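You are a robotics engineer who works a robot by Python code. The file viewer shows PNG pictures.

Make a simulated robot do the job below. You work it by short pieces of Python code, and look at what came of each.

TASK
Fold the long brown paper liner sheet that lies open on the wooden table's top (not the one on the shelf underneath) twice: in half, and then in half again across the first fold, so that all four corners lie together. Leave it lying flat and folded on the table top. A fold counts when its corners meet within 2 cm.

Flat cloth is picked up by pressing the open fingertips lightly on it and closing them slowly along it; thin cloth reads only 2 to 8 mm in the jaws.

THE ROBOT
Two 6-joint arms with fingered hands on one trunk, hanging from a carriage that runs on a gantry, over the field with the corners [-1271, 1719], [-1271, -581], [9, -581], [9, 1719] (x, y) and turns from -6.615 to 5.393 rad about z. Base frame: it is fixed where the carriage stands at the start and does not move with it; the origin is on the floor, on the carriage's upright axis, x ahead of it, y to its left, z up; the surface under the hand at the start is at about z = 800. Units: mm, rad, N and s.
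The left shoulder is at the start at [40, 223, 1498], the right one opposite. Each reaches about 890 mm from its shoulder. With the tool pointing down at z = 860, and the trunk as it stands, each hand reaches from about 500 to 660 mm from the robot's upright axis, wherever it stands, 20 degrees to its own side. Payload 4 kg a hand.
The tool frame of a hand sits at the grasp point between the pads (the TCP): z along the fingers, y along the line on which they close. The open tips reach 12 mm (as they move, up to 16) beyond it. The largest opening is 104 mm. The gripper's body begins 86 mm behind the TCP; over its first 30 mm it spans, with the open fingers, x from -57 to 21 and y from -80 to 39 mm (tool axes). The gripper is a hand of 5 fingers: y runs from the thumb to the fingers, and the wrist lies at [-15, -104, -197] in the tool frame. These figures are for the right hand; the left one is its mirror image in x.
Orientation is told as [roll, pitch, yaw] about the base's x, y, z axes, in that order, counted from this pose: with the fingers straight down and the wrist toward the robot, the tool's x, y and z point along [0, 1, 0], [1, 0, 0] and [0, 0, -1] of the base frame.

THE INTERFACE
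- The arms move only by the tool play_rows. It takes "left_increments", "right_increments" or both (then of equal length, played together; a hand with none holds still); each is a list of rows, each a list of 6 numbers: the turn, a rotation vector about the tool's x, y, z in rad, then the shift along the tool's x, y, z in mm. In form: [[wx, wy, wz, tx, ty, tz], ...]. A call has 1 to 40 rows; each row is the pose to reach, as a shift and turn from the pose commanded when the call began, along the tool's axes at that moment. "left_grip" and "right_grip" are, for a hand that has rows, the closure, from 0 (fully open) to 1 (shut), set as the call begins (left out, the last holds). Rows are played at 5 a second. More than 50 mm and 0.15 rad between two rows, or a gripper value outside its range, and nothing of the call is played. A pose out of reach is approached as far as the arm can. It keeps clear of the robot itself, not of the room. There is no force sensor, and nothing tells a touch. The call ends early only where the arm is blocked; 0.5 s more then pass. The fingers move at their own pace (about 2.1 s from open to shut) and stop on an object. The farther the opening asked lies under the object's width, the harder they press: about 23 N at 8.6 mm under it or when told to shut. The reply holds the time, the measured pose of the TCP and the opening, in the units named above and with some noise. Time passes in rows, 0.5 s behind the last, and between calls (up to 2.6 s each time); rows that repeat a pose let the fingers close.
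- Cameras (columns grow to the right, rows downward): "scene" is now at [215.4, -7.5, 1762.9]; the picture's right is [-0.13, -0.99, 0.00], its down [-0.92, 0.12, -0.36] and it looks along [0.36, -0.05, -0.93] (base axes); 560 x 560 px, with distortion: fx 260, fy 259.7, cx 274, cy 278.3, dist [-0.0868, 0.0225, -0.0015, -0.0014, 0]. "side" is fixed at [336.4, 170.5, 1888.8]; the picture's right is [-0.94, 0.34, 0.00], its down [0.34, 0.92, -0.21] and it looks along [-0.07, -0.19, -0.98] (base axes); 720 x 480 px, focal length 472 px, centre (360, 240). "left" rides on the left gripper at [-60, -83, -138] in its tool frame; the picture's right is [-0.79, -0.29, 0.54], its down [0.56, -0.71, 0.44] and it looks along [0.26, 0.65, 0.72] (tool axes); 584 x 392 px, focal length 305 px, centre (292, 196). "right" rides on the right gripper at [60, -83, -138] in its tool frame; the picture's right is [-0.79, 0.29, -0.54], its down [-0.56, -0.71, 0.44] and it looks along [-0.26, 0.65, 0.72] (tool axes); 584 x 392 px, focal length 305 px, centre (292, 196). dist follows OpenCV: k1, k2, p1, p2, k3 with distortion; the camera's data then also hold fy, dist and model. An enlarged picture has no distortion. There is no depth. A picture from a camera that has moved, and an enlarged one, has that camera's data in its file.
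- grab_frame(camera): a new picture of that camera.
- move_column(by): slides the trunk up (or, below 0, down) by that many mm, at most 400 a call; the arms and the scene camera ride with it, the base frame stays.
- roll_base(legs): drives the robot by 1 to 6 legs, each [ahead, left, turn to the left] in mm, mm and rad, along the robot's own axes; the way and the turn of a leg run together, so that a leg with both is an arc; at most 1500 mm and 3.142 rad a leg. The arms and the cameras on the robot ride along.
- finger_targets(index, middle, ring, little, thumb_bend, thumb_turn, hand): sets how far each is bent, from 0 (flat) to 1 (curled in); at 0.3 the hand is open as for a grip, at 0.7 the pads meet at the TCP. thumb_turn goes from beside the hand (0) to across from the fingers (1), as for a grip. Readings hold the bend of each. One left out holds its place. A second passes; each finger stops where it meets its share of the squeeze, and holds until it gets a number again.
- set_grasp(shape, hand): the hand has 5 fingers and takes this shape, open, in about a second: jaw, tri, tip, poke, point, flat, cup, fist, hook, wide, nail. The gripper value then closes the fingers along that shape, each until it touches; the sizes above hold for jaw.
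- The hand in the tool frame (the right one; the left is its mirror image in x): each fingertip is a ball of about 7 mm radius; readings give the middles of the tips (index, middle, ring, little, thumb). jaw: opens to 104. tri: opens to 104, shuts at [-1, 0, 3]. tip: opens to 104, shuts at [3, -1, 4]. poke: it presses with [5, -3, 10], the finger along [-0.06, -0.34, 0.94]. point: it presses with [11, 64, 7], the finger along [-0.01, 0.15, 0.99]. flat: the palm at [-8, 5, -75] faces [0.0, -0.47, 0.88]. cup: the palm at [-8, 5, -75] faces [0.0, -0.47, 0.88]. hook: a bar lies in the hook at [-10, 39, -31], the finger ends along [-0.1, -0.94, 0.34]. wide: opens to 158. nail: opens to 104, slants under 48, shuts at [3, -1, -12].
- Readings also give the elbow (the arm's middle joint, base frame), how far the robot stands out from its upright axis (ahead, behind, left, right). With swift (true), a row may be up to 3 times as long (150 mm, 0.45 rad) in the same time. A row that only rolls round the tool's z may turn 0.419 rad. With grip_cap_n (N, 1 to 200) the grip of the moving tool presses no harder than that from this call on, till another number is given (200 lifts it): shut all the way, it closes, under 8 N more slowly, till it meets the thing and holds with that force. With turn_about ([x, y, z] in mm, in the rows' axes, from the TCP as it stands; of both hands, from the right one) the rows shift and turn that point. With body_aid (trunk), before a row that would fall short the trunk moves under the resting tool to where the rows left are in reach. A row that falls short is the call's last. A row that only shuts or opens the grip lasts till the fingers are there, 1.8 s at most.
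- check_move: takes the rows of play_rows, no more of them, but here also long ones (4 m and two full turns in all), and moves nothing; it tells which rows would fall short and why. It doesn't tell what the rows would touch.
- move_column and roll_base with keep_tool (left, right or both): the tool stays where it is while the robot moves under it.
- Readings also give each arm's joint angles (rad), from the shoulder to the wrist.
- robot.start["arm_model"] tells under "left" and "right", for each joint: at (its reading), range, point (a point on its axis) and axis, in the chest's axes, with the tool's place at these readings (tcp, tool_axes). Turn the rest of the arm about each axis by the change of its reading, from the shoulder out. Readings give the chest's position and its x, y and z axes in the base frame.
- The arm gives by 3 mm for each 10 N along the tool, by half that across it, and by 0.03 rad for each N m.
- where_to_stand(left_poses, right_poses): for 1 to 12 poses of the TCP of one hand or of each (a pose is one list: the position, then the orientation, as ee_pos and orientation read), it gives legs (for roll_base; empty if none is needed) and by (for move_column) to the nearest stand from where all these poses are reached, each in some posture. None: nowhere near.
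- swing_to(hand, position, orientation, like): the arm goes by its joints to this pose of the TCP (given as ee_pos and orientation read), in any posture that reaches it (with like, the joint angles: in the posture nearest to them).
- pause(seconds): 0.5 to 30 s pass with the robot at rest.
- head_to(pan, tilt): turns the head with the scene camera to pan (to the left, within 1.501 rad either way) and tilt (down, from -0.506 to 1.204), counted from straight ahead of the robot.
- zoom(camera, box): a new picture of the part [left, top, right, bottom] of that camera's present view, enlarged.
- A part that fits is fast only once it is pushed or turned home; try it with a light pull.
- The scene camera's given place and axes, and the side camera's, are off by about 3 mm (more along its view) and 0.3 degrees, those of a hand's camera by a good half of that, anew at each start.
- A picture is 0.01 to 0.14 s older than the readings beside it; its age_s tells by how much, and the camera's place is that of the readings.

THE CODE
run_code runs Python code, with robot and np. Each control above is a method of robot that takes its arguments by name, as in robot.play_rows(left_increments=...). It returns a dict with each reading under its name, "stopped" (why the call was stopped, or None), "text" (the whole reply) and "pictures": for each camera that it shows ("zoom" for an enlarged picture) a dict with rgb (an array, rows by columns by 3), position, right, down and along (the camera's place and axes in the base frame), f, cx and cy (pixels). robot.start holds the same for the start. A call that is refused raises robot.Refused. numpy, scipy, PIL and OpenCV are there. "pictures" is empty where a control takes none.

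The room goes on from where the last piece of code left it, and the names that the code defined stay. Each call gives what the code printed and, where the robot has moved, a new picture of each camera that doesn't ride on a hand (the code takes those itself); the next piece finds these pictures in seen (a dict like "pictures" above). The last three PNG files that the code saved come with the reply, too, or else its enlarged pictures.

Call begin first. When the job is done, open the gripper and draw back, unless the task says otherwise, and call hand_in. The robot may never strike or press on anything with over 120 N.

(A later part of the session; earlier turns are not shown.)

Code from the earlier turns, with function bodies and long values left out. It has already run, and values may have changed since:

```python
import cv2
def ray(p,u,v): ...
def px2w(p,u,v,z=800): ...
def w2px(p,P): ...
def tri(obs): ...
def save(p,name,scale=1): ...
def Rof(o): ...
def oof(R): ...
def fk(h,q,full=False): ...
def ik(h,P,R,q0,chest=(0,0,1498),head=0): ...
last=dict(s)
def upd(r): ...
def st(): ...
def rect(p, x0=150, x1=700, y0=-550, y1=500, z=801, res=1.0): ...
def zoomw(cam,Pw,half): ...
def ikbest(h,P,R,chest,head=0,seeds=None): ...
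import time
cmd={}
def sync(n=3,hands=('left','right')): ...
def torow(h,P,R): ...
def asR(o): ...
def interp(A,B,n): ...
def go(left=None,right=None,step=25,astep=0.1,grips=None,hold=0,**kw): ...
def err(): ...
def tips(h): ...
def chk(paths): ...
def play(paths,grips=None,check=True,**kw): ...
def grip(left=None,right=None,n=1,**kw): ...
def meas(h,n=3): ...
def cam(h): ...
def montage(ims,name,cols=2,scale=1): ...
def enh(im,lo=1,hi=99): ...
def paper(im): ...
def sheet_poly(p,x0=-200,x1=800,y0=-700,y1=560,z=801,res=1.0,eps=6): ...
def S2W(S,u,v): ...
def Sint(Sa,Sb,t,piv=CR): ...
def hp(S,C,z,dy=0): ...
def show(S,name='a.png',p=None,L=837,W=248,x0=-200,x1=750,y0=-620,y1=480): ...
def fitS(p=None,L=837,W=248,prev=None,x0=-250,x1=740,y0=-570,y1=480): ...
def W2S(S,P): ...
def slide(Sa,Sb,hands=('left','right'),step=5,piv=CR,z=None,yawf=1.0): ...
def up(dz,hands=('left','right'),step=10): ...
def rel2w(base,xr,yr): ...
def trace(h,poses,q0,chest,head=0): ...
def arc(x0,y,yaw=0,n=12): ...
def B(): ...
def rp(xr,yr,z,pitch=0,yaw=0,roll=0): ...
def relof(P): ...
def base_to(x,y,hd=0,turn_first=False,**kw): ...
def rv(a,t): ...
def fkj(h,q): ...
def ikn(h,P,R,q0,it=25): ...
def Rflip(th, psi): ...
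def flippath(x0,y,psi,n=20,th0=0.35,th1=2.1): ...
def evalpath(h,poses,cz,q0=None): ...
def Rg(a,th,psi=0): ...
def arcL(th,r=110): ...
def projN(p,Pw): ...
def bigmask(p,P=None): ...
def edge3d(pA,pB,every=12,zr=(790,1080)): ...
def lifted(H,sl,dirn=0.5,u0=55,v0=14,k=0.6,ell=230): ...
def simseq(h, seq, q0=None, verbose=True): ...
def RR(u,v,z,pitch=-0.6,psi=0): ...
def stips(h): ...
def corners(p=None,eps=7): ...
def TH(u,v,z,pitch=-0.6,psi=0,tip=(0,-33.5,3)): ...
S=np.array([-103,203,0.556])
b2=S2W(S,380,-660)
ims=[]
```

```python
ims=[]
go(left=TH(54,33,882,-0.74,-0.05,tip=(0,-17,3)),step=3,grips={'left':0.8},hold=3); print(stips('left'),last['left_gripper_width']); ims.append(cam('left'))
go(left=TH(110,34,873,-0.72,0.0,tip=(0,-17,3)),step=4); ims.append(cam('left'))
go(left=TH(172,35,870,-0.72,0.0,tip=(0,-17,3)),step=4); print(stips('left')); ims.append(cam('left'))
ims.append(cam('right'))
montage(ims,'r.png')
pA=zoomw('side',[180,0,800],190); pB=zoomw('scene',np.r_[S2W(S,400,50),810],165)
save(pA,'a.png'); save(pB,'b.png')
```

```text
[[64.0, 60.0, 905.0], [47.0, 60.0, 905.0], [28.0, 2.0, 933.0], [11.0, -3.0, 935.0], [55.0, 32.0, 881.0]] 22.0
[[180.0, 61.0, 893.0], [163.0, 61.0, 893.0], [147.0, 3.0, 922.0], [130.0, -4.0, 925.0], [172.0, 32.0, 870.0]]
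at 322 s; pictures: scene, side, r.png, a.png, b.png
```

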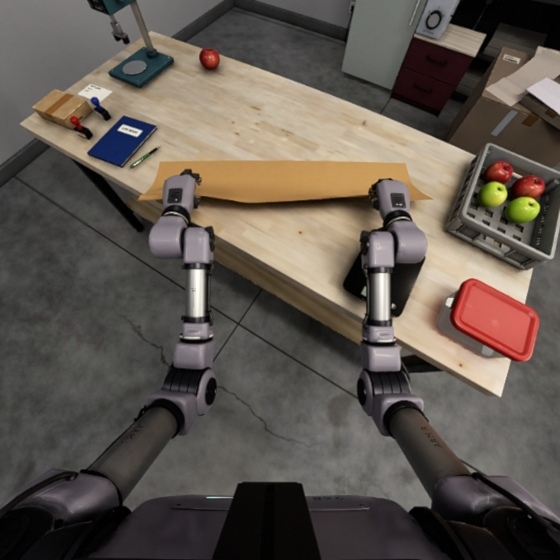

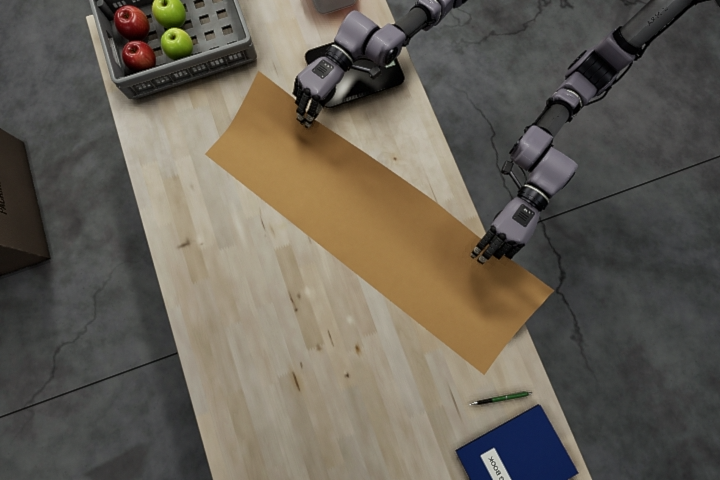

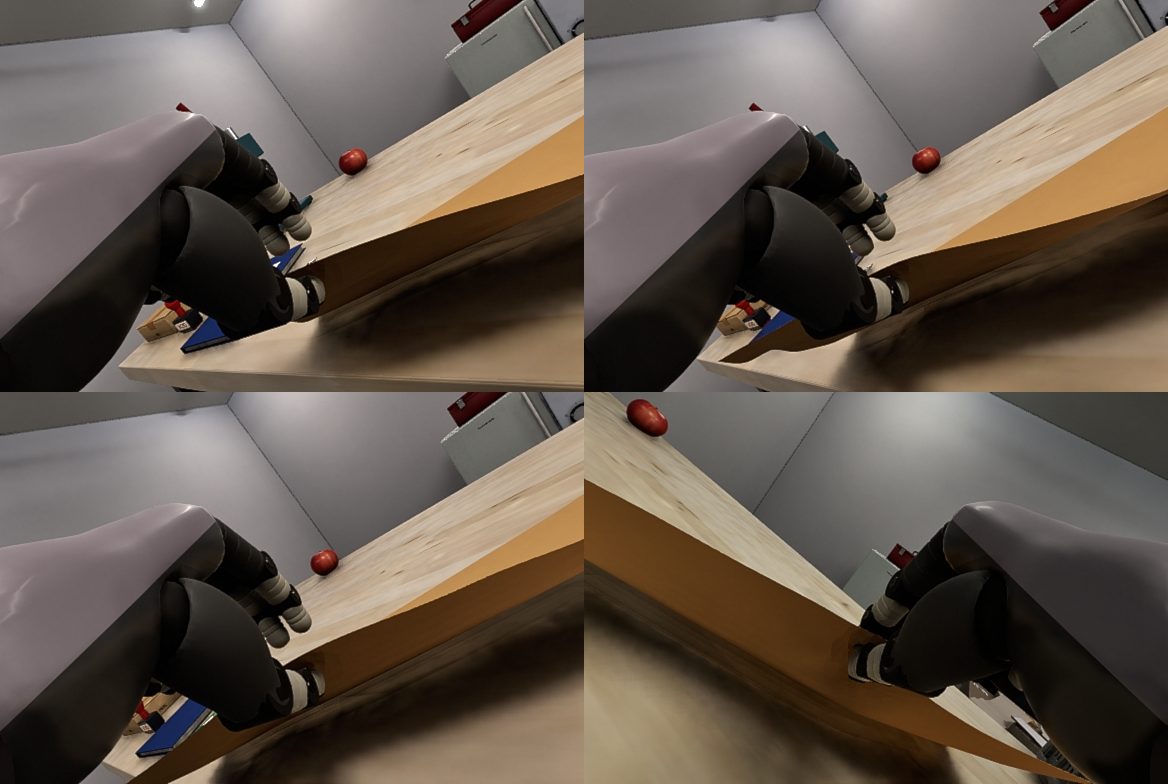

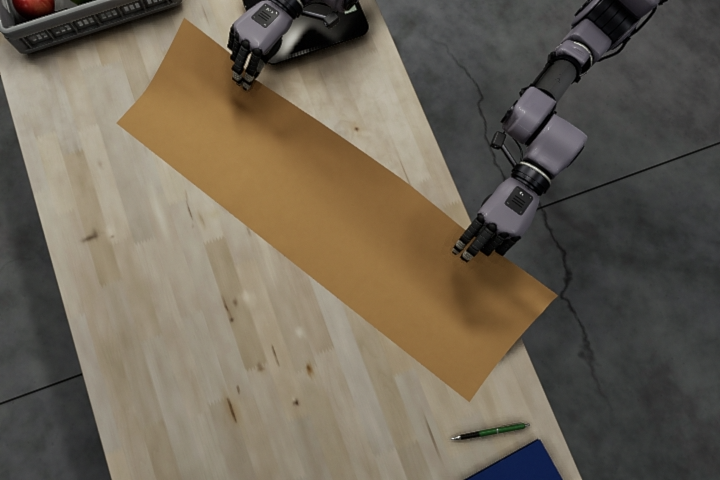

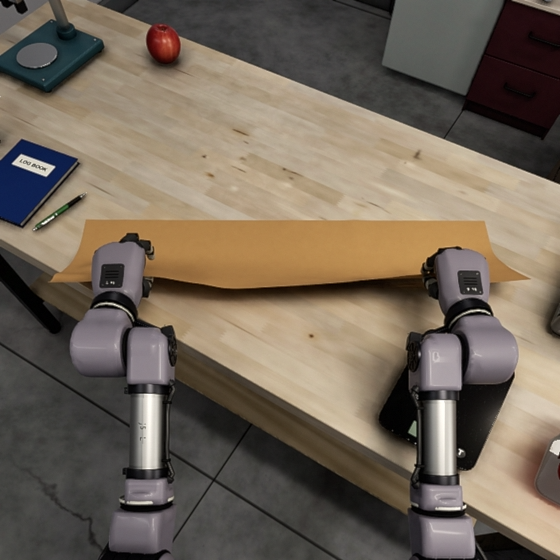

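```python
go(left=TH(172,41,868,-0.72,0.0,tip=(0,-17,3)),step=3)
go(left=TH(172,40,868,-0.72,0.0,tip=(0,-9,3)),step=1.5,grips={'left':1.0},hold=7,grip_cap_n=6)
print(stips('left'),last['left_fingertips'])
montage([cam('left'),cam('right')],'r.png')
# model check of the later path, hands at +-247
for cz in [1300,1400,1480]:
  for vb in [-420,-330,-260]:
    out=[]
    for v,z,pt in [(40,875,-0.7),(100,950,-0.35),(200,1010,0.1),(230,980,0.5),(235,930,0.7),(235,880,0.7)]:
        q,e,sv,m,ps=ikn('left',np.array([v-vb,247,z-cz]),Rof([0,pt,0]),[0.3,0,0,1.5,0,-1.2,0],40)
        out.append('%.2f/%.2f/%.1f'%(sv,m,q[5]) if e<5e-3 else '      x       ')
    print(cz,vb,out)
```

```text
[[178.0, 50.0, 877.0], [164.0, 49.0, 876.0], [145.0, -4.0, 924.0], [129.0, -9.0, 925.0], [173.0, 39.0, 868.0]] [[-5.7, 4.1, 4.2], [9.0, 3.4, 4.5], [27.3, -4.8, -66.0], [43.5, -7.9, -70.0], [-0.1, -9.8, 4.0]]
1300 -420 ['0.27/0.30/-0.3', '0.37/0.29/-1.2', '0.49/0.31/-1.7', '0.25/0.29/-1.7', '      x       ', '      x       ']
1300 -330 ['0.20/0.29/-0.2', '0.28/0.13/-1.2', '0.36/0.14/-1.9', '0.46/0.00/-2.0', '0.33/0.07/-1.9', '0.29/0.21/-1.8']
1300 -260 ['0.14/0.19/-0.1', '0.21/-0.04/-1.1', '0.27/0.03/-2.0', '0.38/-0.14/-2.1', '0.46/-0.11/-2.1', '0.44/0.03/-2.0']
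1400 -420 ['0.05/0.34/-0.0', '0.41/0.32/-0.8', '0.49/0.34/-1.4', '0.15/0.36/-1.4', '      x       ', '      x       ']
1400 -330 ['0.15/0.33/0.1', '0.40/0.29/-0.8', '0.42/0.32/-1.6', '0.41/0.26/-1.7', '0.24/0.36/-1.6', '0.13/0.36/-1.4']
1400 -260 ['0.25/0.32/0.3', '0.35/0.25/-0.7', '0.34/0.29/-1.6', '0.46/0.13/-1.9', '0.40/0.17/-1.8', '0.35/0.33/-1.7']
1480 -420 ['0.18/0.35/0.3', '0.31/0.34/-0.6', '0.44/0.35/-1.2', '      x       ', '      x       ', '      x       ']
1480 -330 ['0.25/0.35/0.4', '0.34/0.32/-0.5', '0.47/0.33/-1.3', '0.34/0.36/-1.5', '      x       ', '      x       ']
1480 -260 ['0.33/0.34/0.5', '0.34/0.31/-0.5', '0.41/0.31/-1.4', '0.47/0.34/-1.6', '0.31/0.36/-1.6', '0.22/0.36/-1.4']
at 326 s; pictures: scene, side, r.png
```

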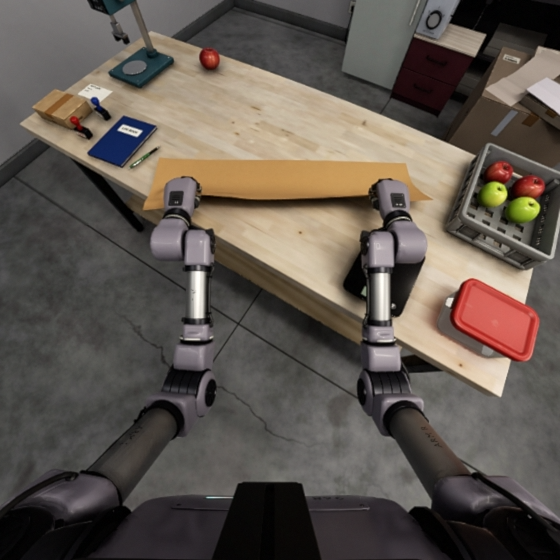

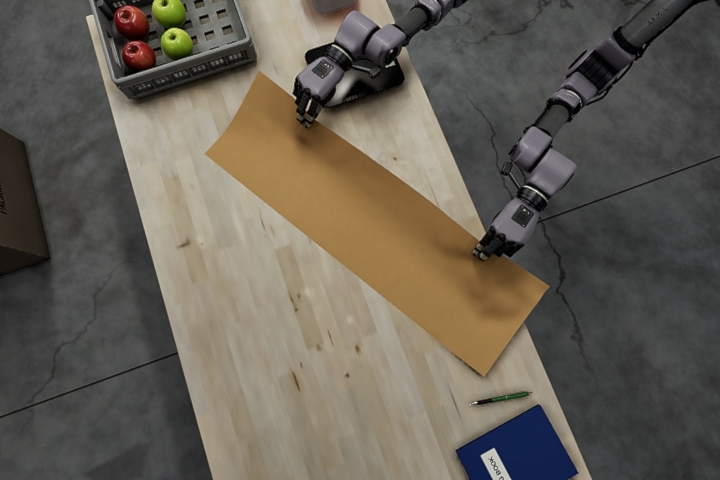

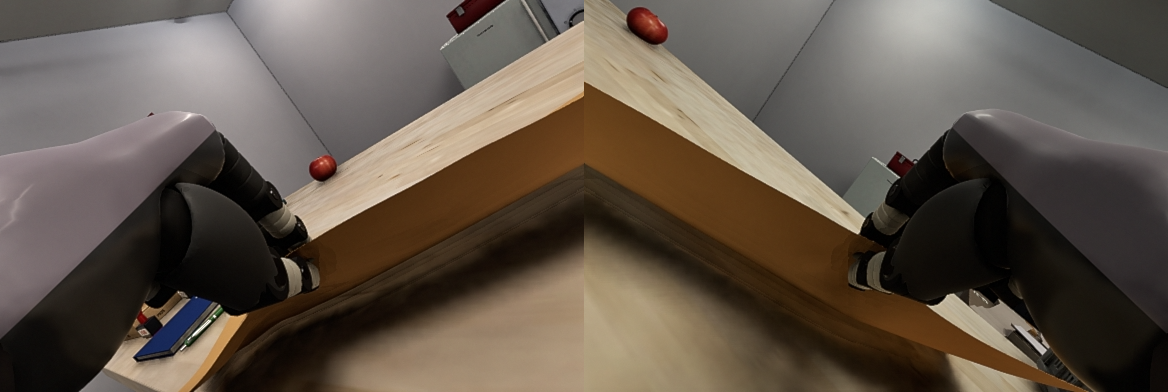

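```python
def vrect(p,S,u,v0=-60,v1=330,z0=780,z1=1080,res=0.5):
    vs=np.arange(v0,v1,res); zs=np.arange(z1,z0,-res)
    Z,V=np.meshgrid(zs,vs,indexing='ij'); a=S[2]
    X=S[0]+u*np.sin(a)+V*np.cos(a); Y=S[1]-u*np.cos(a)+V*np.sin(a)
    uv=projN(p,np.stack([X,Y,Z],-1)).astype(np.float32)
    im=np.ascontiguousarray(cv2.remap(p['rgb'],uv[...,0],uv[...,1],cv2.INTER_CUBIC))
    for vv in range(int(np.ceil(v0/50))*50,int(v1),50):
        c=int((vv-v0)/res); cv2.line(im,(c,0),(c,im.shape[0]),(0,120,255),1); cv2.putText(im,str(vv),(c+2,12),0,0.4,(255,255,255),1)
    for zz in range(800,int(z1),50):
        r_=int((z1-zz)/res); cv2.line(im,(0,r_),(im.shape[1],r_),(0,120,255),1); cv2.putText(im,str(zz),(2,r_-2),0,0.4,(255,255,255),1)
    return im
print([np.round(np.r_[W2S(S,cmd[h][0]),cmd[h][0][2]],1) for h in cmd])
UL,UR=171,666
def both(v,z,pitch,du=0): return dict(left=RR(UL+du,v+3,z-1,pitch),right=RR(UR+du,v-2,z+1,pitch))
go(**both(58,905,-0.68,15),step=4,astep=0.04)
go(**both(78,935,-0.58,50),step=4,astep=0.04)
S=np.r_[S2W(S,50,0),S[2]]
pB=zoomw('scene',np.r_[S2W(S,418,100),850],175); pA=zoomw('side',np.r_[S2W(S,418,100),850],190)
print(corners())
montage([vrect(zoomw('side',np.r_[S2W(S,837,140),880],60),S,837),vrect(zoomw('scene',np.r_[S2W(S,0,140),880],70),S,0)],'c.png')
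save(pA,'a.png'); save(pB,'b.png')
```

```text
[array([172. ,  44.8, 876.2]), array([665. ,  38.8, 878.2])]
[[ 533. -579.]
 [ 532. -570.]
 [ 478. -573.]
 [ 466. -559.]
 [ 509. -480.]
 [ 574. -409.]
 [ 126.  285.]
 [ -86.  182.]
 [  -2.   69.]
 [  15.   75.]
 [  24.   58.]
 [  55.   66.]
 [  67.   39.]
 [  46.   25.]
 [ 324. -435.]
 [ 340. -417.]
 [ 359. -435.]
 [ 368. -464.]
 [ 354. -511.]
 [ 387. -571.]
 [ 366. -579.]
 [ 393. -573.]
 [ 422. -618.]
 [ 437. -617.]
 [ 432. -610.]
 [ 457. -575.]]
at 332 s; pictures: scene, side, c.png, a.png, b.png
```

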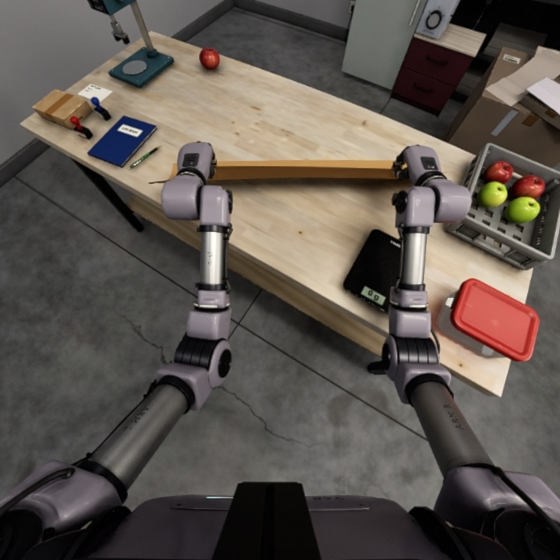

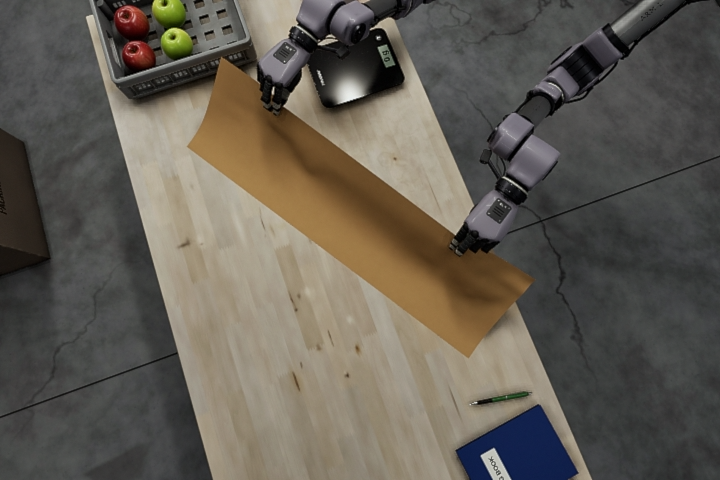

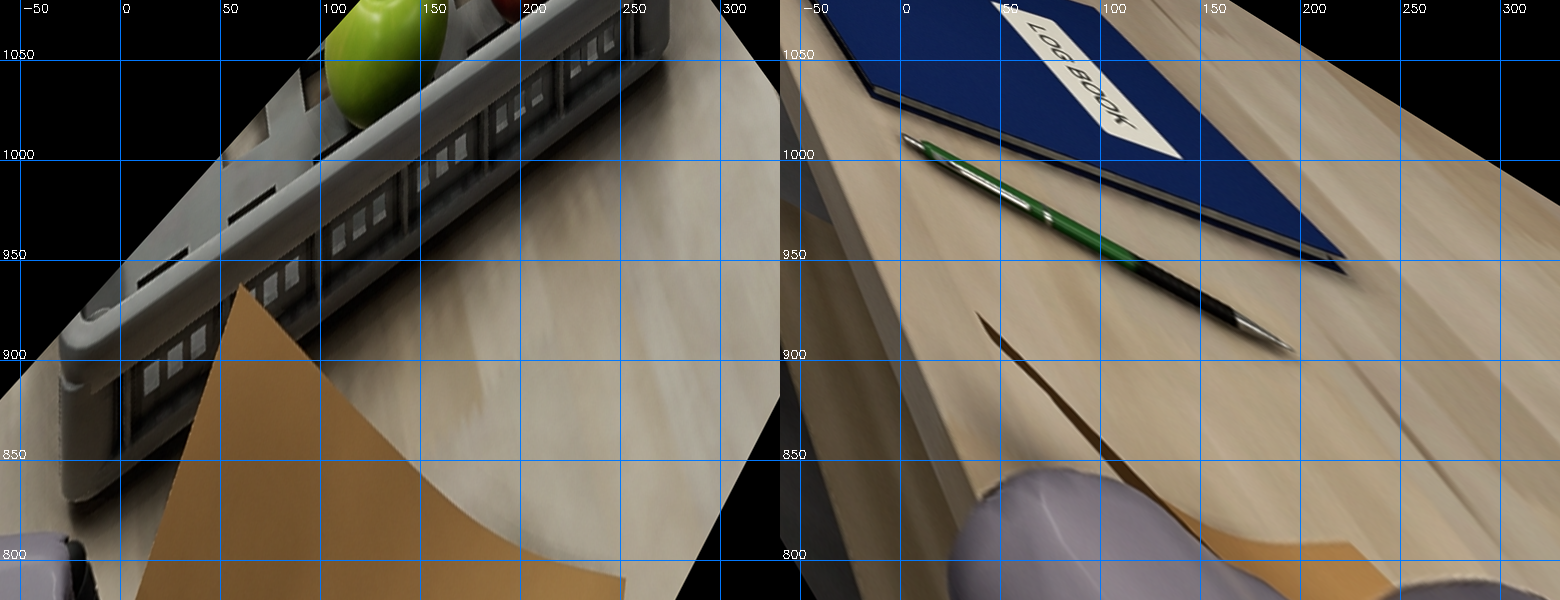

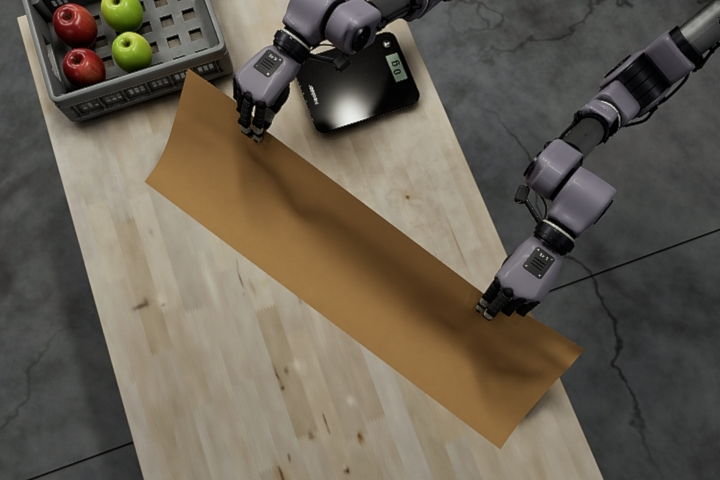

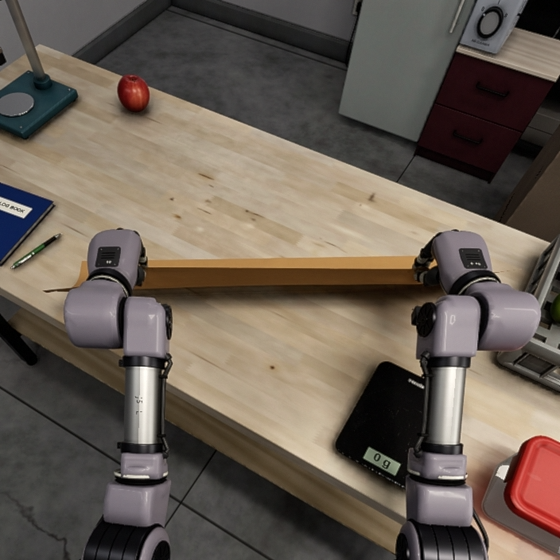

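```python
go(**both(125,975,-0.4),step=5,astep=0.04)
r=upd(robot.move_column(by=110,keep_tool='both')); sync()
b=S2W(S,418,-480); base_to(b[0],b[1],S[2],keep_tool='both')
r=upd(robot.move_column(by=110,keep_tool='both')); sync(); st()
b=S2W(S,418,-320); base_to(b[0],b[1],S[2],keep_tool='both'); st()
print([np.round(np.r_[W2S(S,cmd[h][0]),cmd[h][0][2]],1) for h in cmd])
def prof(name='c.png',extra=True):
    a=vrect(zoomw('side',np.r_[S2W(S,833,190),900],70),S,832,v0=30,v1=380,z1=1060,res=0.6)
    b=vrect(zoomw('scene',np.r_[S2W(S,837,190),900],65),S,837,v0=30,v1=380,z1=1060,res=0.6)
    c=vrect(zoomw('scene',np.r_[S2W(S,0,190),900],65),S,0,v0=30,v1=380,z1=1060,res=0.6)
    montage([a,b,c],name,cols=3)
prof(); save(zoomw('scene',np.r_[S2W(S,418,150),850],175),'b.png')
```

```text
left [125.9, 81.9, 974.9] [0.004, -0.404, 0.551] w 0.0 q [0.169, -0.066, 0.0, 1.63, -0.066, -0.75, -0.003]
right [382.2, -340.2, 975.7] [0.001, -0.401, 0.556] w 0.0 q [0.161, -0.073, 0.0, 1.649, -0.063, -0.763, -0.014]
base [-264.1, -453.6, 0.554] chest [-263.2, -447.7, 1407.8] t 349.8
left [123.6, 80.8, 975.1] [0.003, -0.403, 0.557] w 0.0 q [-0.297, -0.141, 0.0, 2.124, -0.049, -0.777, -0.103]
right [379.4, -340.2, 977.0] [0.001, -0.402, 0.557] w 0.0 q [-0.311, -0.096, 0.0, 2.14, -0.024, -0.782, -0.079]
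base [-125.8, -354.9, 0.555] chest [-126.9, -359.8, 1408.2] t 355.4
[array([173.4, 128. , 975.1]), array([666. , 123.1, 977. ])]
at 355 s; pictures: scene, side, c.png, b.png
```

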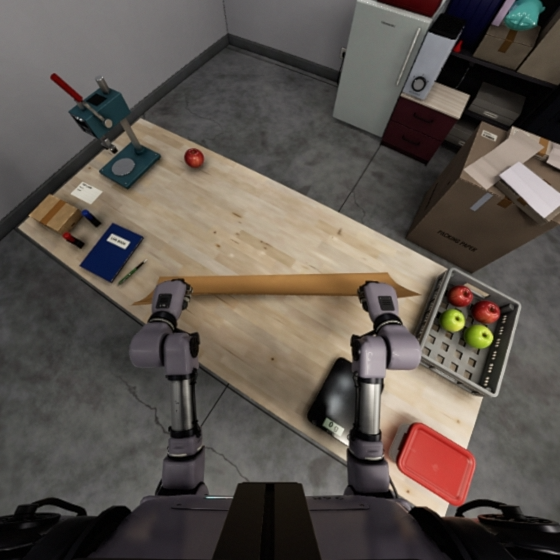

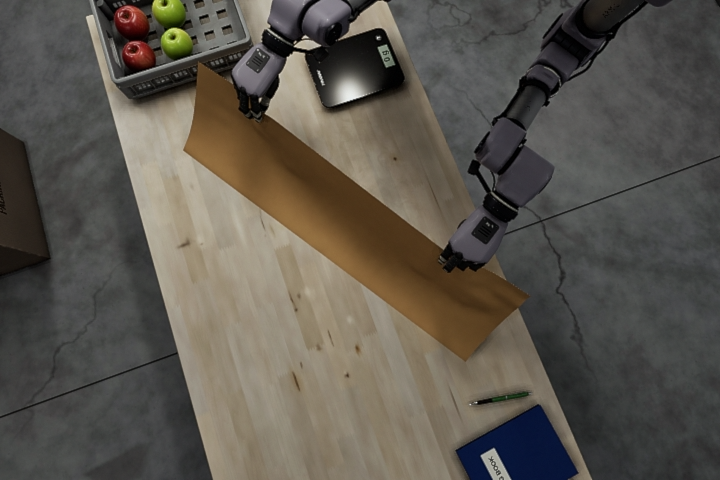

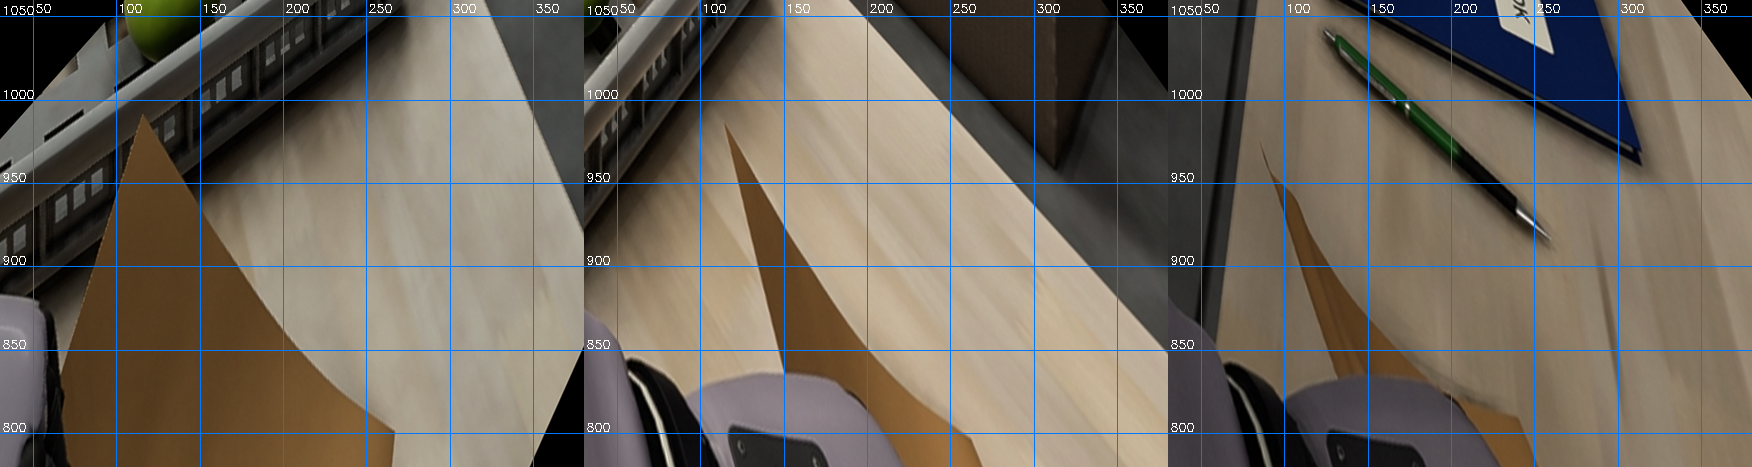

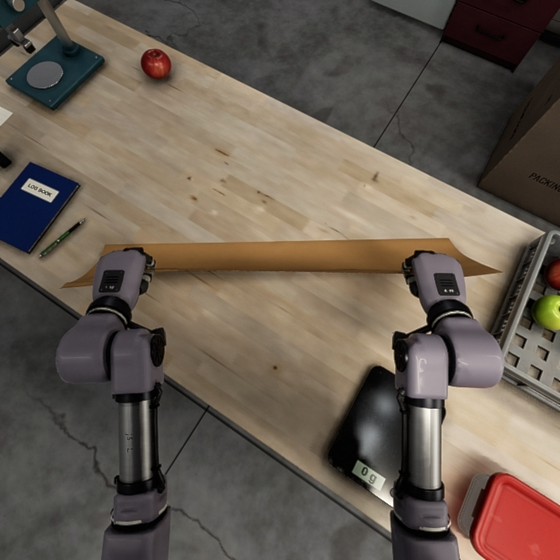

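```python
UL,UR=173,666
def both(v,z,pitch,du=0,dv=0): return dict(left=RR(UL+du,v+dv,z-3,pitch),right=RR(UR+du,v-dv,z+2,pitch))
go(**both(170,985,-0.15),step=5,astep=0.04)
go(**both(215,975,0.15),step=5,astep=0.04)
prof('c.png'); save(zoomw('scene',np.r_[S2W(S,418,200),850],175),'b.png')
montage([cam('left'),cam('right')],'r.png')
```

```text
at 361 s; pictures: scene, side, c.png, b.png, r.png
```

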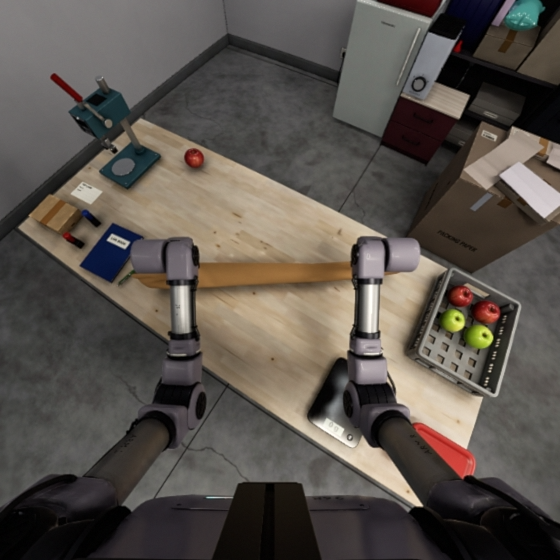

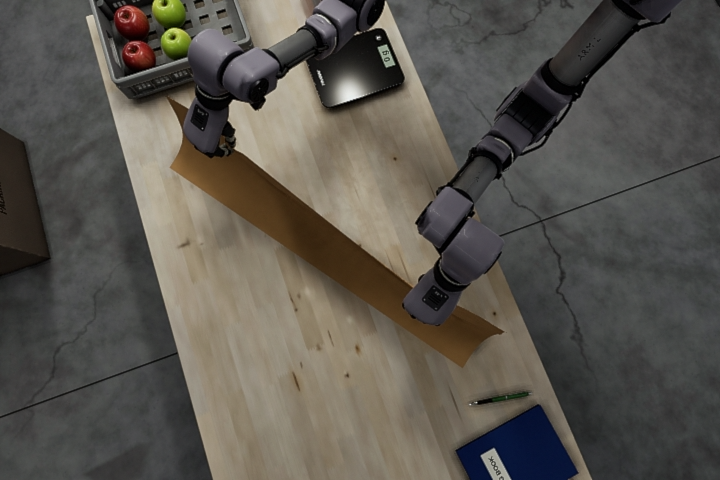

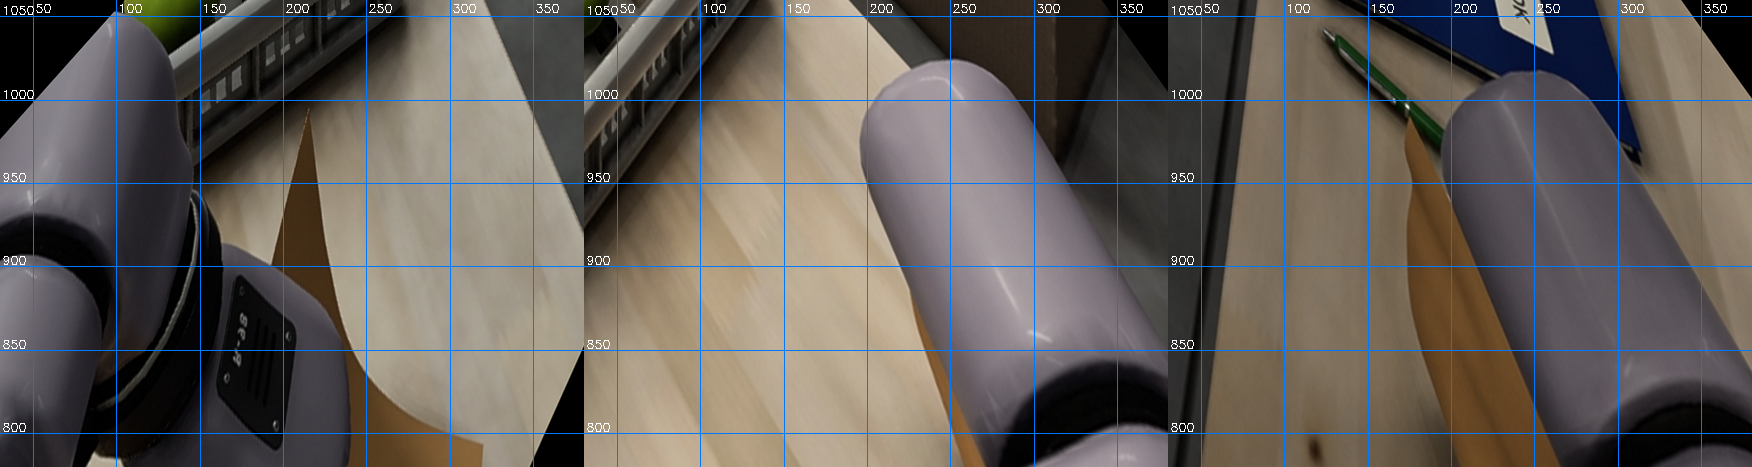

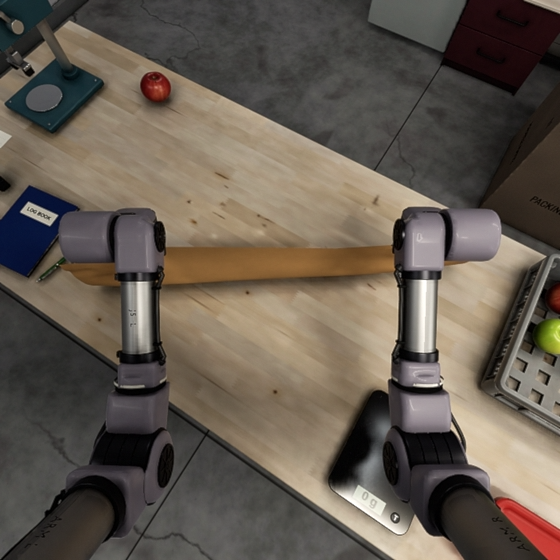

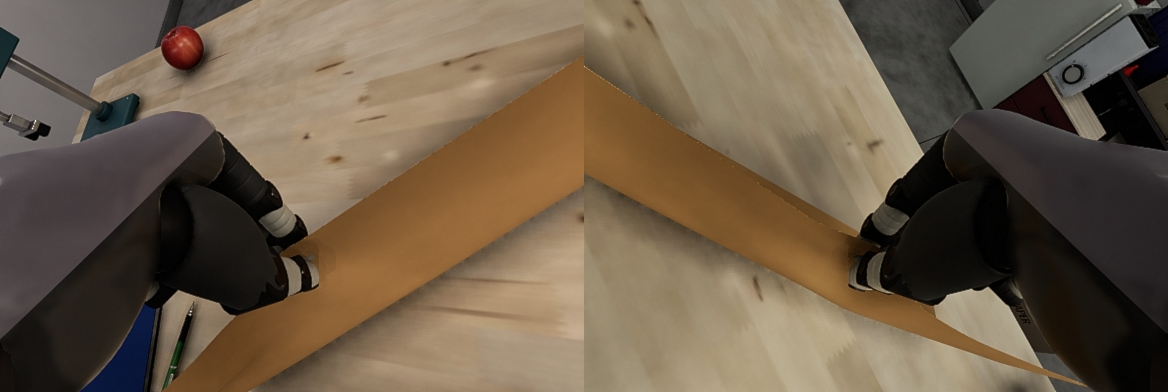

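```python
go(**both(215,1010,0.0),step=5,astep=0.04)
go(**both(200,1050,0.0),step=5,astep=0.04,hold=4)
def prof(name='c.png',v0=30,v1=380,z1=1100):
    a=vrect(zoomw('side',np.r_[S2W(S,833,190),920],80),S,833,v0=v0,v1=v1,z1=z1,res=0.6)
    b=vrect(zoomw('scene',np.r_[S2W(S,837,190),920],80),S,837,v0=v0,v1=v1,z1=z1,res=0.6)
    c=vrect(zoomw('scene',np.r_[S2W(S,0,190),920],80),S,0,v0=v0,v1=v1,z1=z1,res=0.6)
    montage([a,b,c],name,cols=3)
prof('c.png'); save(zoomw('side',np.r_[S2W(S,418,200),900],200),'b.png')
montage([cam('left'),cam('right')],'r.png')
```

```text
at 366 s; pictures: scene, side, c.png, b.png, r.png
```

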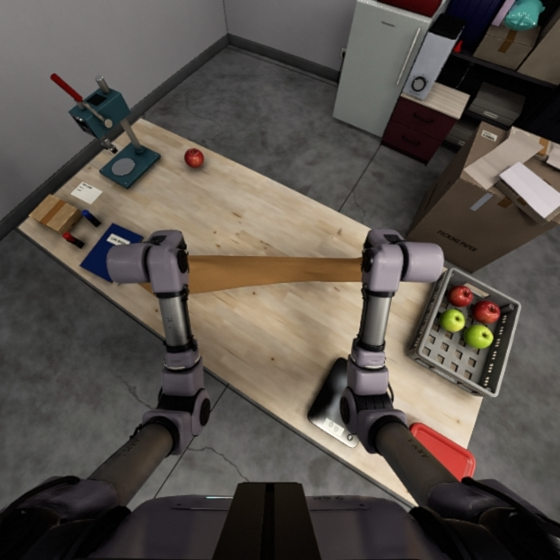

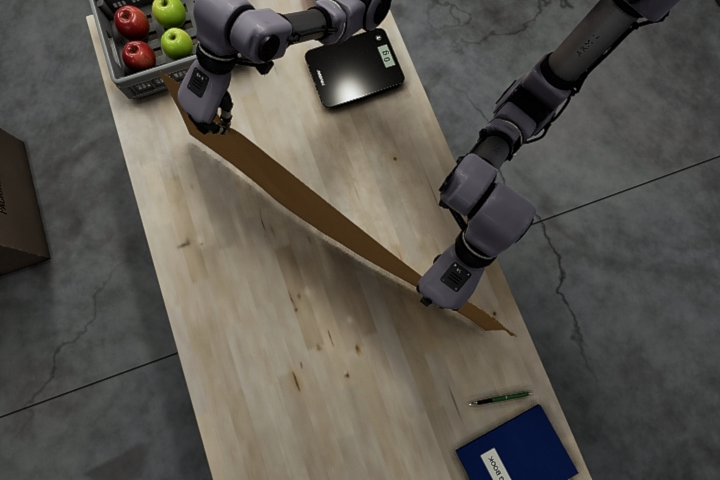

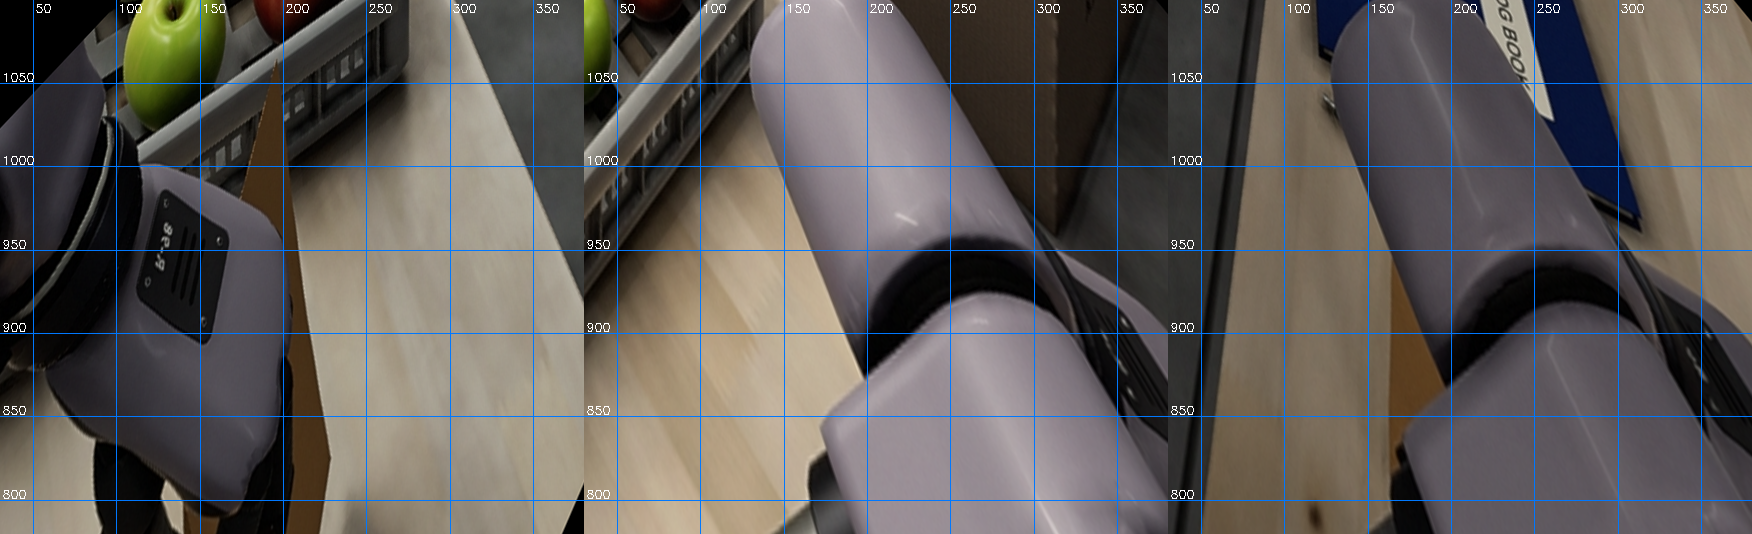

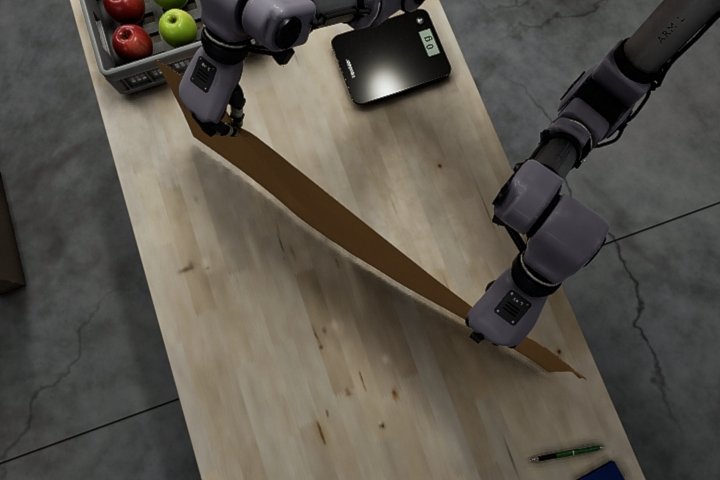

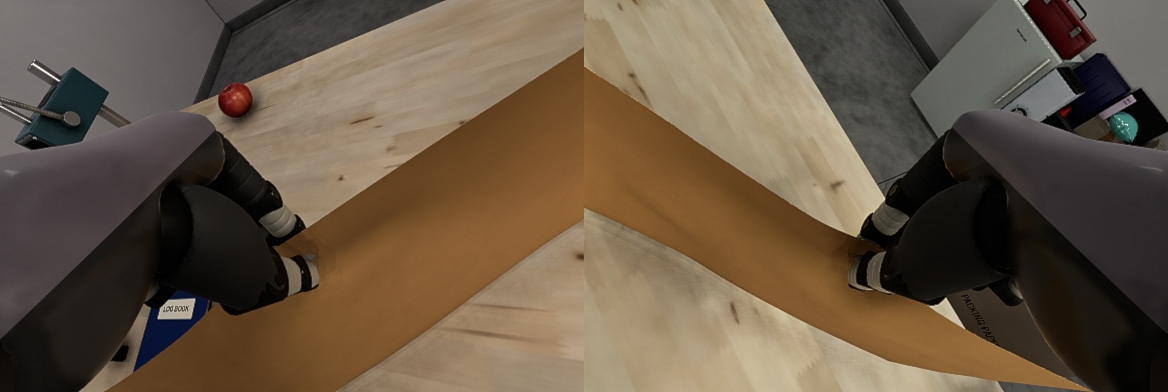

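```python
from scipy.optimize import minimize
def chain(th,P,n,ell,dep):
    # th: direction of each segment, measured from straight down, + toward +v ; pinch on the first segment at depth dep
    d=np.stack([np.sin(th),-np.cos(th)],-1)
    X0=np.array(P)-dep*d[0]
    return np.vstack([X0,X0+np.cumsum(ell*d,0)])
def solve(P,pitch,th0,Xp,Np,Lg,mu,n=6,W=248,dep=18,kp=1.5):
    ell=W/n; w=np.ones(n+1)*ell; w[[0,-1]]/=2; k=Lg**3/ell; kc=400.
    def E(th,N):
        X=chain(th,P,n,ell,dep); pen=np.minimum(X[:,1]-801,0)
        return (w@(X[:,1]-800)+0.5*k*np.sum(np.diff(th)**2)+0.5*kp*k*(th[0]+pitch)**2+0.5*kc*pen@pen+mu*N@np.sqrt((X[:,0]-Xp[:,0])**2+0.1))/1000
    th=th0.copy();N=Np.copy()
    for it in range(4):
        th=minimize(E,th,args=(N,),method='BFGS',options=dict(maxiter=200)).x
        X=chain(th,P,n,ell,dep); N=0.4*N+0.6*kc*np.maximum(801-X[:,1],0)
    return th,X,N
def runpath(keys,Lg,mu,th=None,step=7,pr=True,n=6,kp=1.5):
    th=np.ones(n)*(-keys[0][2]) if th is None else th
    X=chain(th,keys[0][:2],n,248/n,18);N=np.zeros(n+1)
    for A,Bk in zip(keys[:-1],keys[1:]):
        A=np.array(A,float);Bk=np.array(Bk,float); m=int(max(np.linalg.norm((Bk-A)[:2])/step,abs(Bk[2]-A[2])/0.08))+1
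        for t in np.arange(1,m+1)/m:
            c=A+(Bk-A)*t; th,X,N=solve(c[:2],c[2],th,X,N,Lg,mu,n=n,kp=kp)
        if pr: print(Bk,'top',X[0].round(),'far',X[-1].round(),'dir',np.degrees(th).round(),'hinge',np.degrees(np.diff(th)).round())
    return th,X
t0=time.time()
for Lg,mu in [(55,0.3),(70,0.3),(70,0.5),(90,0.3)]:
    print('Lg',Lg,'mu',mu)
    runpath([(18,802,-1.57),(39,878,-0.72),(76,936,-0.58),(123,977,-0.4),(170,987,-0.15),(215,977,0.15)],Lg,mu,step=12,kp=0.7)
print(time.time()-t0)
```

```text
Lg 55 mu 0.3
[ 39.   878.    -0.72] top [ 28. 892.] far [240. 801.] dir [36. 42. 60. 81. 90. 90.] hinge [ 6. 18. 21.  9.  0.]
[ 76.   936.    -0.58] top [ 70. 953.] far [231. 801.] dir [20. 20. 29. 49. 74. 90.] hinge [-0. 10. 20. 25. 16.]
[123.  977.   -0.4] top [120. 995.] far [229. 801.] dir [ 8.  6. 11. 26. 52. 78.] hinge [-3.  5. 15. 26. 25.]
[170.   987.    -0.15] top [ 171. 1005.] far [235. 801.] dir [-4. -8. -5. 11. 43. 76.] hinge [-4.  3. 15. 32. 34.]
[215.   977.     0.15] top [218. 995.] far [285. 801.] dir [-10.  -9.  -4.  14.  49.  84.] hinge [ 0.  5. 18. 35. 35.]
Lg 70 mu 0.3
[ 39.   878.    -0.72] top [ 27. 892.] far [242. 801.] dir [40. 46. 60. 77. 90. 90.] hinge [ 5. 14. 17. 13.  0.]
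[ 76.   936.    -0.58] top [ 69. 952.] far [239. 801.] dir [24. 25. 34. 51. 71. 86.] hinge [ 0.  9. 17. 20. 15.]
[123.  977.   -0.4] top [120. 995.] far [239. 801.] dir [11.  9. 16. 32. 54. 71.] hinge [-2.  7. 16. 22. 18.]
[170.   987.    -0.15] top [ 170. 1005.] far [257. 801.] dir [-1. -2.  5. 23. 48. 69.] hinge [-1.  7. 18. 25. 21.]
[215.   977.     0.15] top [218. 995.] far [303. 801.] dir [-8. -5.  5. 26. 54. 77.] hinge [ 3. 10. 21. 28. 23.]
Lg 70 mu 0.5
[ 39.   878.    -0.72] top [ 27. 892.] far [243. 801.] dir [41. 47. 60. 76. 89. 90.] hinge [ 6. 13. 16. 13.  1.]
[ 76.   936.    -0.58] top [ 68. 952.] far [241. 801.] dir [26. 27. 36. 51. 70. 85.] hinge [ 1.  9. 16. 19. 14.]
[123.  977.   -0.4] top [119. 995.] far [241. 801.] dir [12. 10. 17. 32. 54. 71.] hinge [-2.  7. 16. 21. 17.]
[170.   987.    -0.15] top [ 172. 1005.] far [243. 801.] dir [-5. -8. -2. 18. 47. 71.] hinge [-3.  7. 19. 29. 25.]
[215.   977.     0.15] top [222. 994.] far [244. 801.] dir [-23. -27. -21.   4.  44.  78.] hinge [-5.  7. 24. 40. 34.]
Lg 90 mu 0.3
[ 39.   878.    -0.72] top [ 26. 891.] far [246. 801.] dir [44. 50. 61. 74. 86. 90.] hinge [ 6. 11. 13. 11.  4.]
[ 76.   936.    -0.58] top [ 67. 952.] far [246. 801.] dir [28. 30. 39. 53. 69. 80.] hinge [ 2.  9. 14. 15. 11.]
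[123.  977.   -0.4] top [118. 994.] far [254. 801.] dir [17. 18. 25. 38. 52. 63.] hinge [ 0.  7. 13. 14. 10.]
[170.   987.    -0.15] top [ 168. 1005.] far [280. 801.] dir [ 6.  9. 18. 32. 48. 60.] hinge [ 2.  9. 14. 16. 12.]
[215.   977.     0.15] top [216. 995.] far [324. 801.] dir [-3.  3. 17. 35. 55. 69.] hinge [ 7. 13. 19. 20. 14.]
9.084556341171265
at 366 s; pictures: none, as the robot has not moved
```

```python
for nm,keys in dict(
 A=[(200,1050,-0.1),(195,1025,-0.1),(225,1015,0.15),(250,990,0.45),(260,950,0.7),(260,910,0.7),(260,870,0.7),(255,840,0.7),(250,825,0.7)],
 B=[(200,1050,-0.1),(195,1025,-0.1),(235,1015,0.2),(275,985,0.6),(290,940,0.75),(285,900,0.75),(270,860,0.75),(260,830,0.75)]).items():
  for Lg,mu,kp in [(80,0.3,0.7),(80,0.3,3)]:
    print(nm,Lg,mu,kp); runpath(keys,Lg,mu,step=8,kp=kp)
```

```text
A 80 0.3 0.7
[ 195.  1025.    -0.1] top [ 197. 1043.] far [199. 800.] dir [ -6. -11. -10.  -2.  11.  22.] hinge [-5.  1.  8. 13. 11.]
[ 225.   1015.      0.15] top [ 231. 1032.] far [200. 800.] dir [-21. -26. -24. -11.  10.  27.] hinge [-6.  2. 13. 21. 18.]
[250.   990.     0.45] top [ 262. 1004.] far [200. 800.] dir [-40. -46. -40. -20.  13.  39.] hinge [-6.  5. 21. 32. 27.]
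[260.  950.    0.7] top [275. 959.] far [201. 800.] dir [-58. -65. -56. -26.  21.  59.] hinge [-7.  9. 30. 48. 38.]
[260.  910.    0.7] top [277. 917.] far [202. 800.] dir [-68. -78. -68. -31.  33.  81.] hinge [-10.  10.  38.  63.  48.]
[260.  870.    0.7] top [278. 873.] far [203. 800.] dir [-81. -95. -83. -33.  45.  89.] hinge [-15.  13.  50.  78.  45.]
[255.  840.    0.7] top [273. 839.] far [203. 800.] dir [ -93. -111.  -95.  -35.   53.   90.] hinge [-19.  16.  61.  87.  37.]
[250.  825.    0.7] top [268. 822.] far [202. 801.] dir [ -99. -120. -102.  -35.   56.   90.] hinge [-21.  18.  67.  91.  34.]
A 80 0.3 3
[ 195.  1025.    -0.1] top [ 195. 1043.] far [202. 800.] dir [  1.  -9. -11.  -4.  10.  23.] hinge [-10.  -3.   7.  14.  13.]
[ 225.   1015.      0.15] top [ 229. 1033.] far [202. 800.] dir [-13. -24. -25. -13.   9.  29.] hinge [-11.  -1.  12.  23.  20.]
[250.   990.     0.45] top [ 259. 1005.] far [203. 800.] dir [-31. -44. -42. -22.  13.  42.] hinge [-12.   1.  20.  35.  30.]
[260.  950.    0.7] top [273. 962.] far [203. 800.] dir [-48. -62. -58. -29.  22.  63.] hinge [-15.   4.  29.  51.  41.]
[260.  910.    0.7] top [274. 921.] far [205. 800.] dir [-52. -74. -70. -34.  35.  88.] hinge [-22.   3.  36.  69.  53.]
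[260.  870.    0.7] top [275. 880.] far [206. 800.] dir [-58. -94. -90. -37.  50.  90.] hinge [-36.   4.  52.  88.  40.]
[255.  840.    0.7] top [271. 848.] far [205. 801.] dir [ -62. -109. -104.  -40.   60.   90.] hinge [-46.   5.  64. 100.  31.]
[250.  825.    0.7] top [266. 833.] far [205. 801.] dir [ -65. -117. -112.  -41.   64.   91.] hinge [-52.   5.  71. 105.  26.]
B 80 0.3 0.7
[ 195.  1025.    -0.1] top [ 197. 1043.] far [199. 800.] dir [ -6. -11. -10.  -2.  11.  22.] hinge [-5.  1.  8. 13. 11.]
[ 235.  1015.     0.2] top [ 242. 1032.] far [200. 800.] dir [-22. -28. -26. -14.   6.  23.] hinge [-5.  2. 12. 20. 17.]
[275.  985.    0.6] top [288. 997.] far [200. 800.] dir [-46. -51. -47. -27.   4.  29.] hinge [-5.  5. 19. 31. 25.]
[290.   940.     0.75] top [306. 948.] far [199. 800.] dir [-64. -74. -68. -39.   7.  45.] hinge [-9.  6. 28. 47. 37.]
[285.   900.     0.75] top [302. 905.] far [199. 800.] dir [-75. -89. -82. -46.  16.  64.] hinge [-14.   7.  36.  61.  48.]
[270.   860.     0.75] top [288. 862.] far [199. 800.] dir [ -84. -100.  -90.  -45.   33.   89.] hinge [-16.  10.  45.  79.  55.]
[260.   830.     0.75] top [278. 828.] far [199. 800.] dir [ -96. -116. -102.  -46.   44.   89.] hinge [-20.  14.  56.  90.  46.]
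B 80 0.3 3
[ 195.  1025.    -0.1] top [ 195. 1043.] far [202. 800.] dir [  1.  -9. -11.  -4.  10.  23.] hinge [-10.  -3.   7.  14.  13.]
[ 235.  1015.     0.2] top [ 240. 1032.] far [202. 800.] dir [-16. -26. -27. -16.   6.  25.] hinge [-10.  -1.  11.  22.  19.]
[275.  985.    0.6] top [286. 999.] far [202. 800.] dir [-39. -50. -48. -29.   4.  32.] hinge [-11.   1.  19.  33.  28.]
[290.   940.     0.75] top [304. 951.] far [202. 800.] dir [-52. -71. -70. -43.   7.  50.] hinge [-19.   0.  27.  51.  42.]
[285.   900.     0.75] top [300. 910.] far [202. 800.] dir [-56. -84. -85. -51.  17.  71.] hinge [-28.  -1.  34.  68.  55.]
[270.   860.     0.75] top [286. 869.] far [203. 800.] dir [-61. -98. -97. -51.  38.  89.] hinge [-37.   1.  46.  89.  51.]
[260.   830.     0.75] top [276. 837.] far [202. 800.] dir [ -65. -113. -112.  -53.   50.   90.] hinge [-48.   2.  58. 103.  40.]
at 366 s; pictures: none, as the robot has not moved
```

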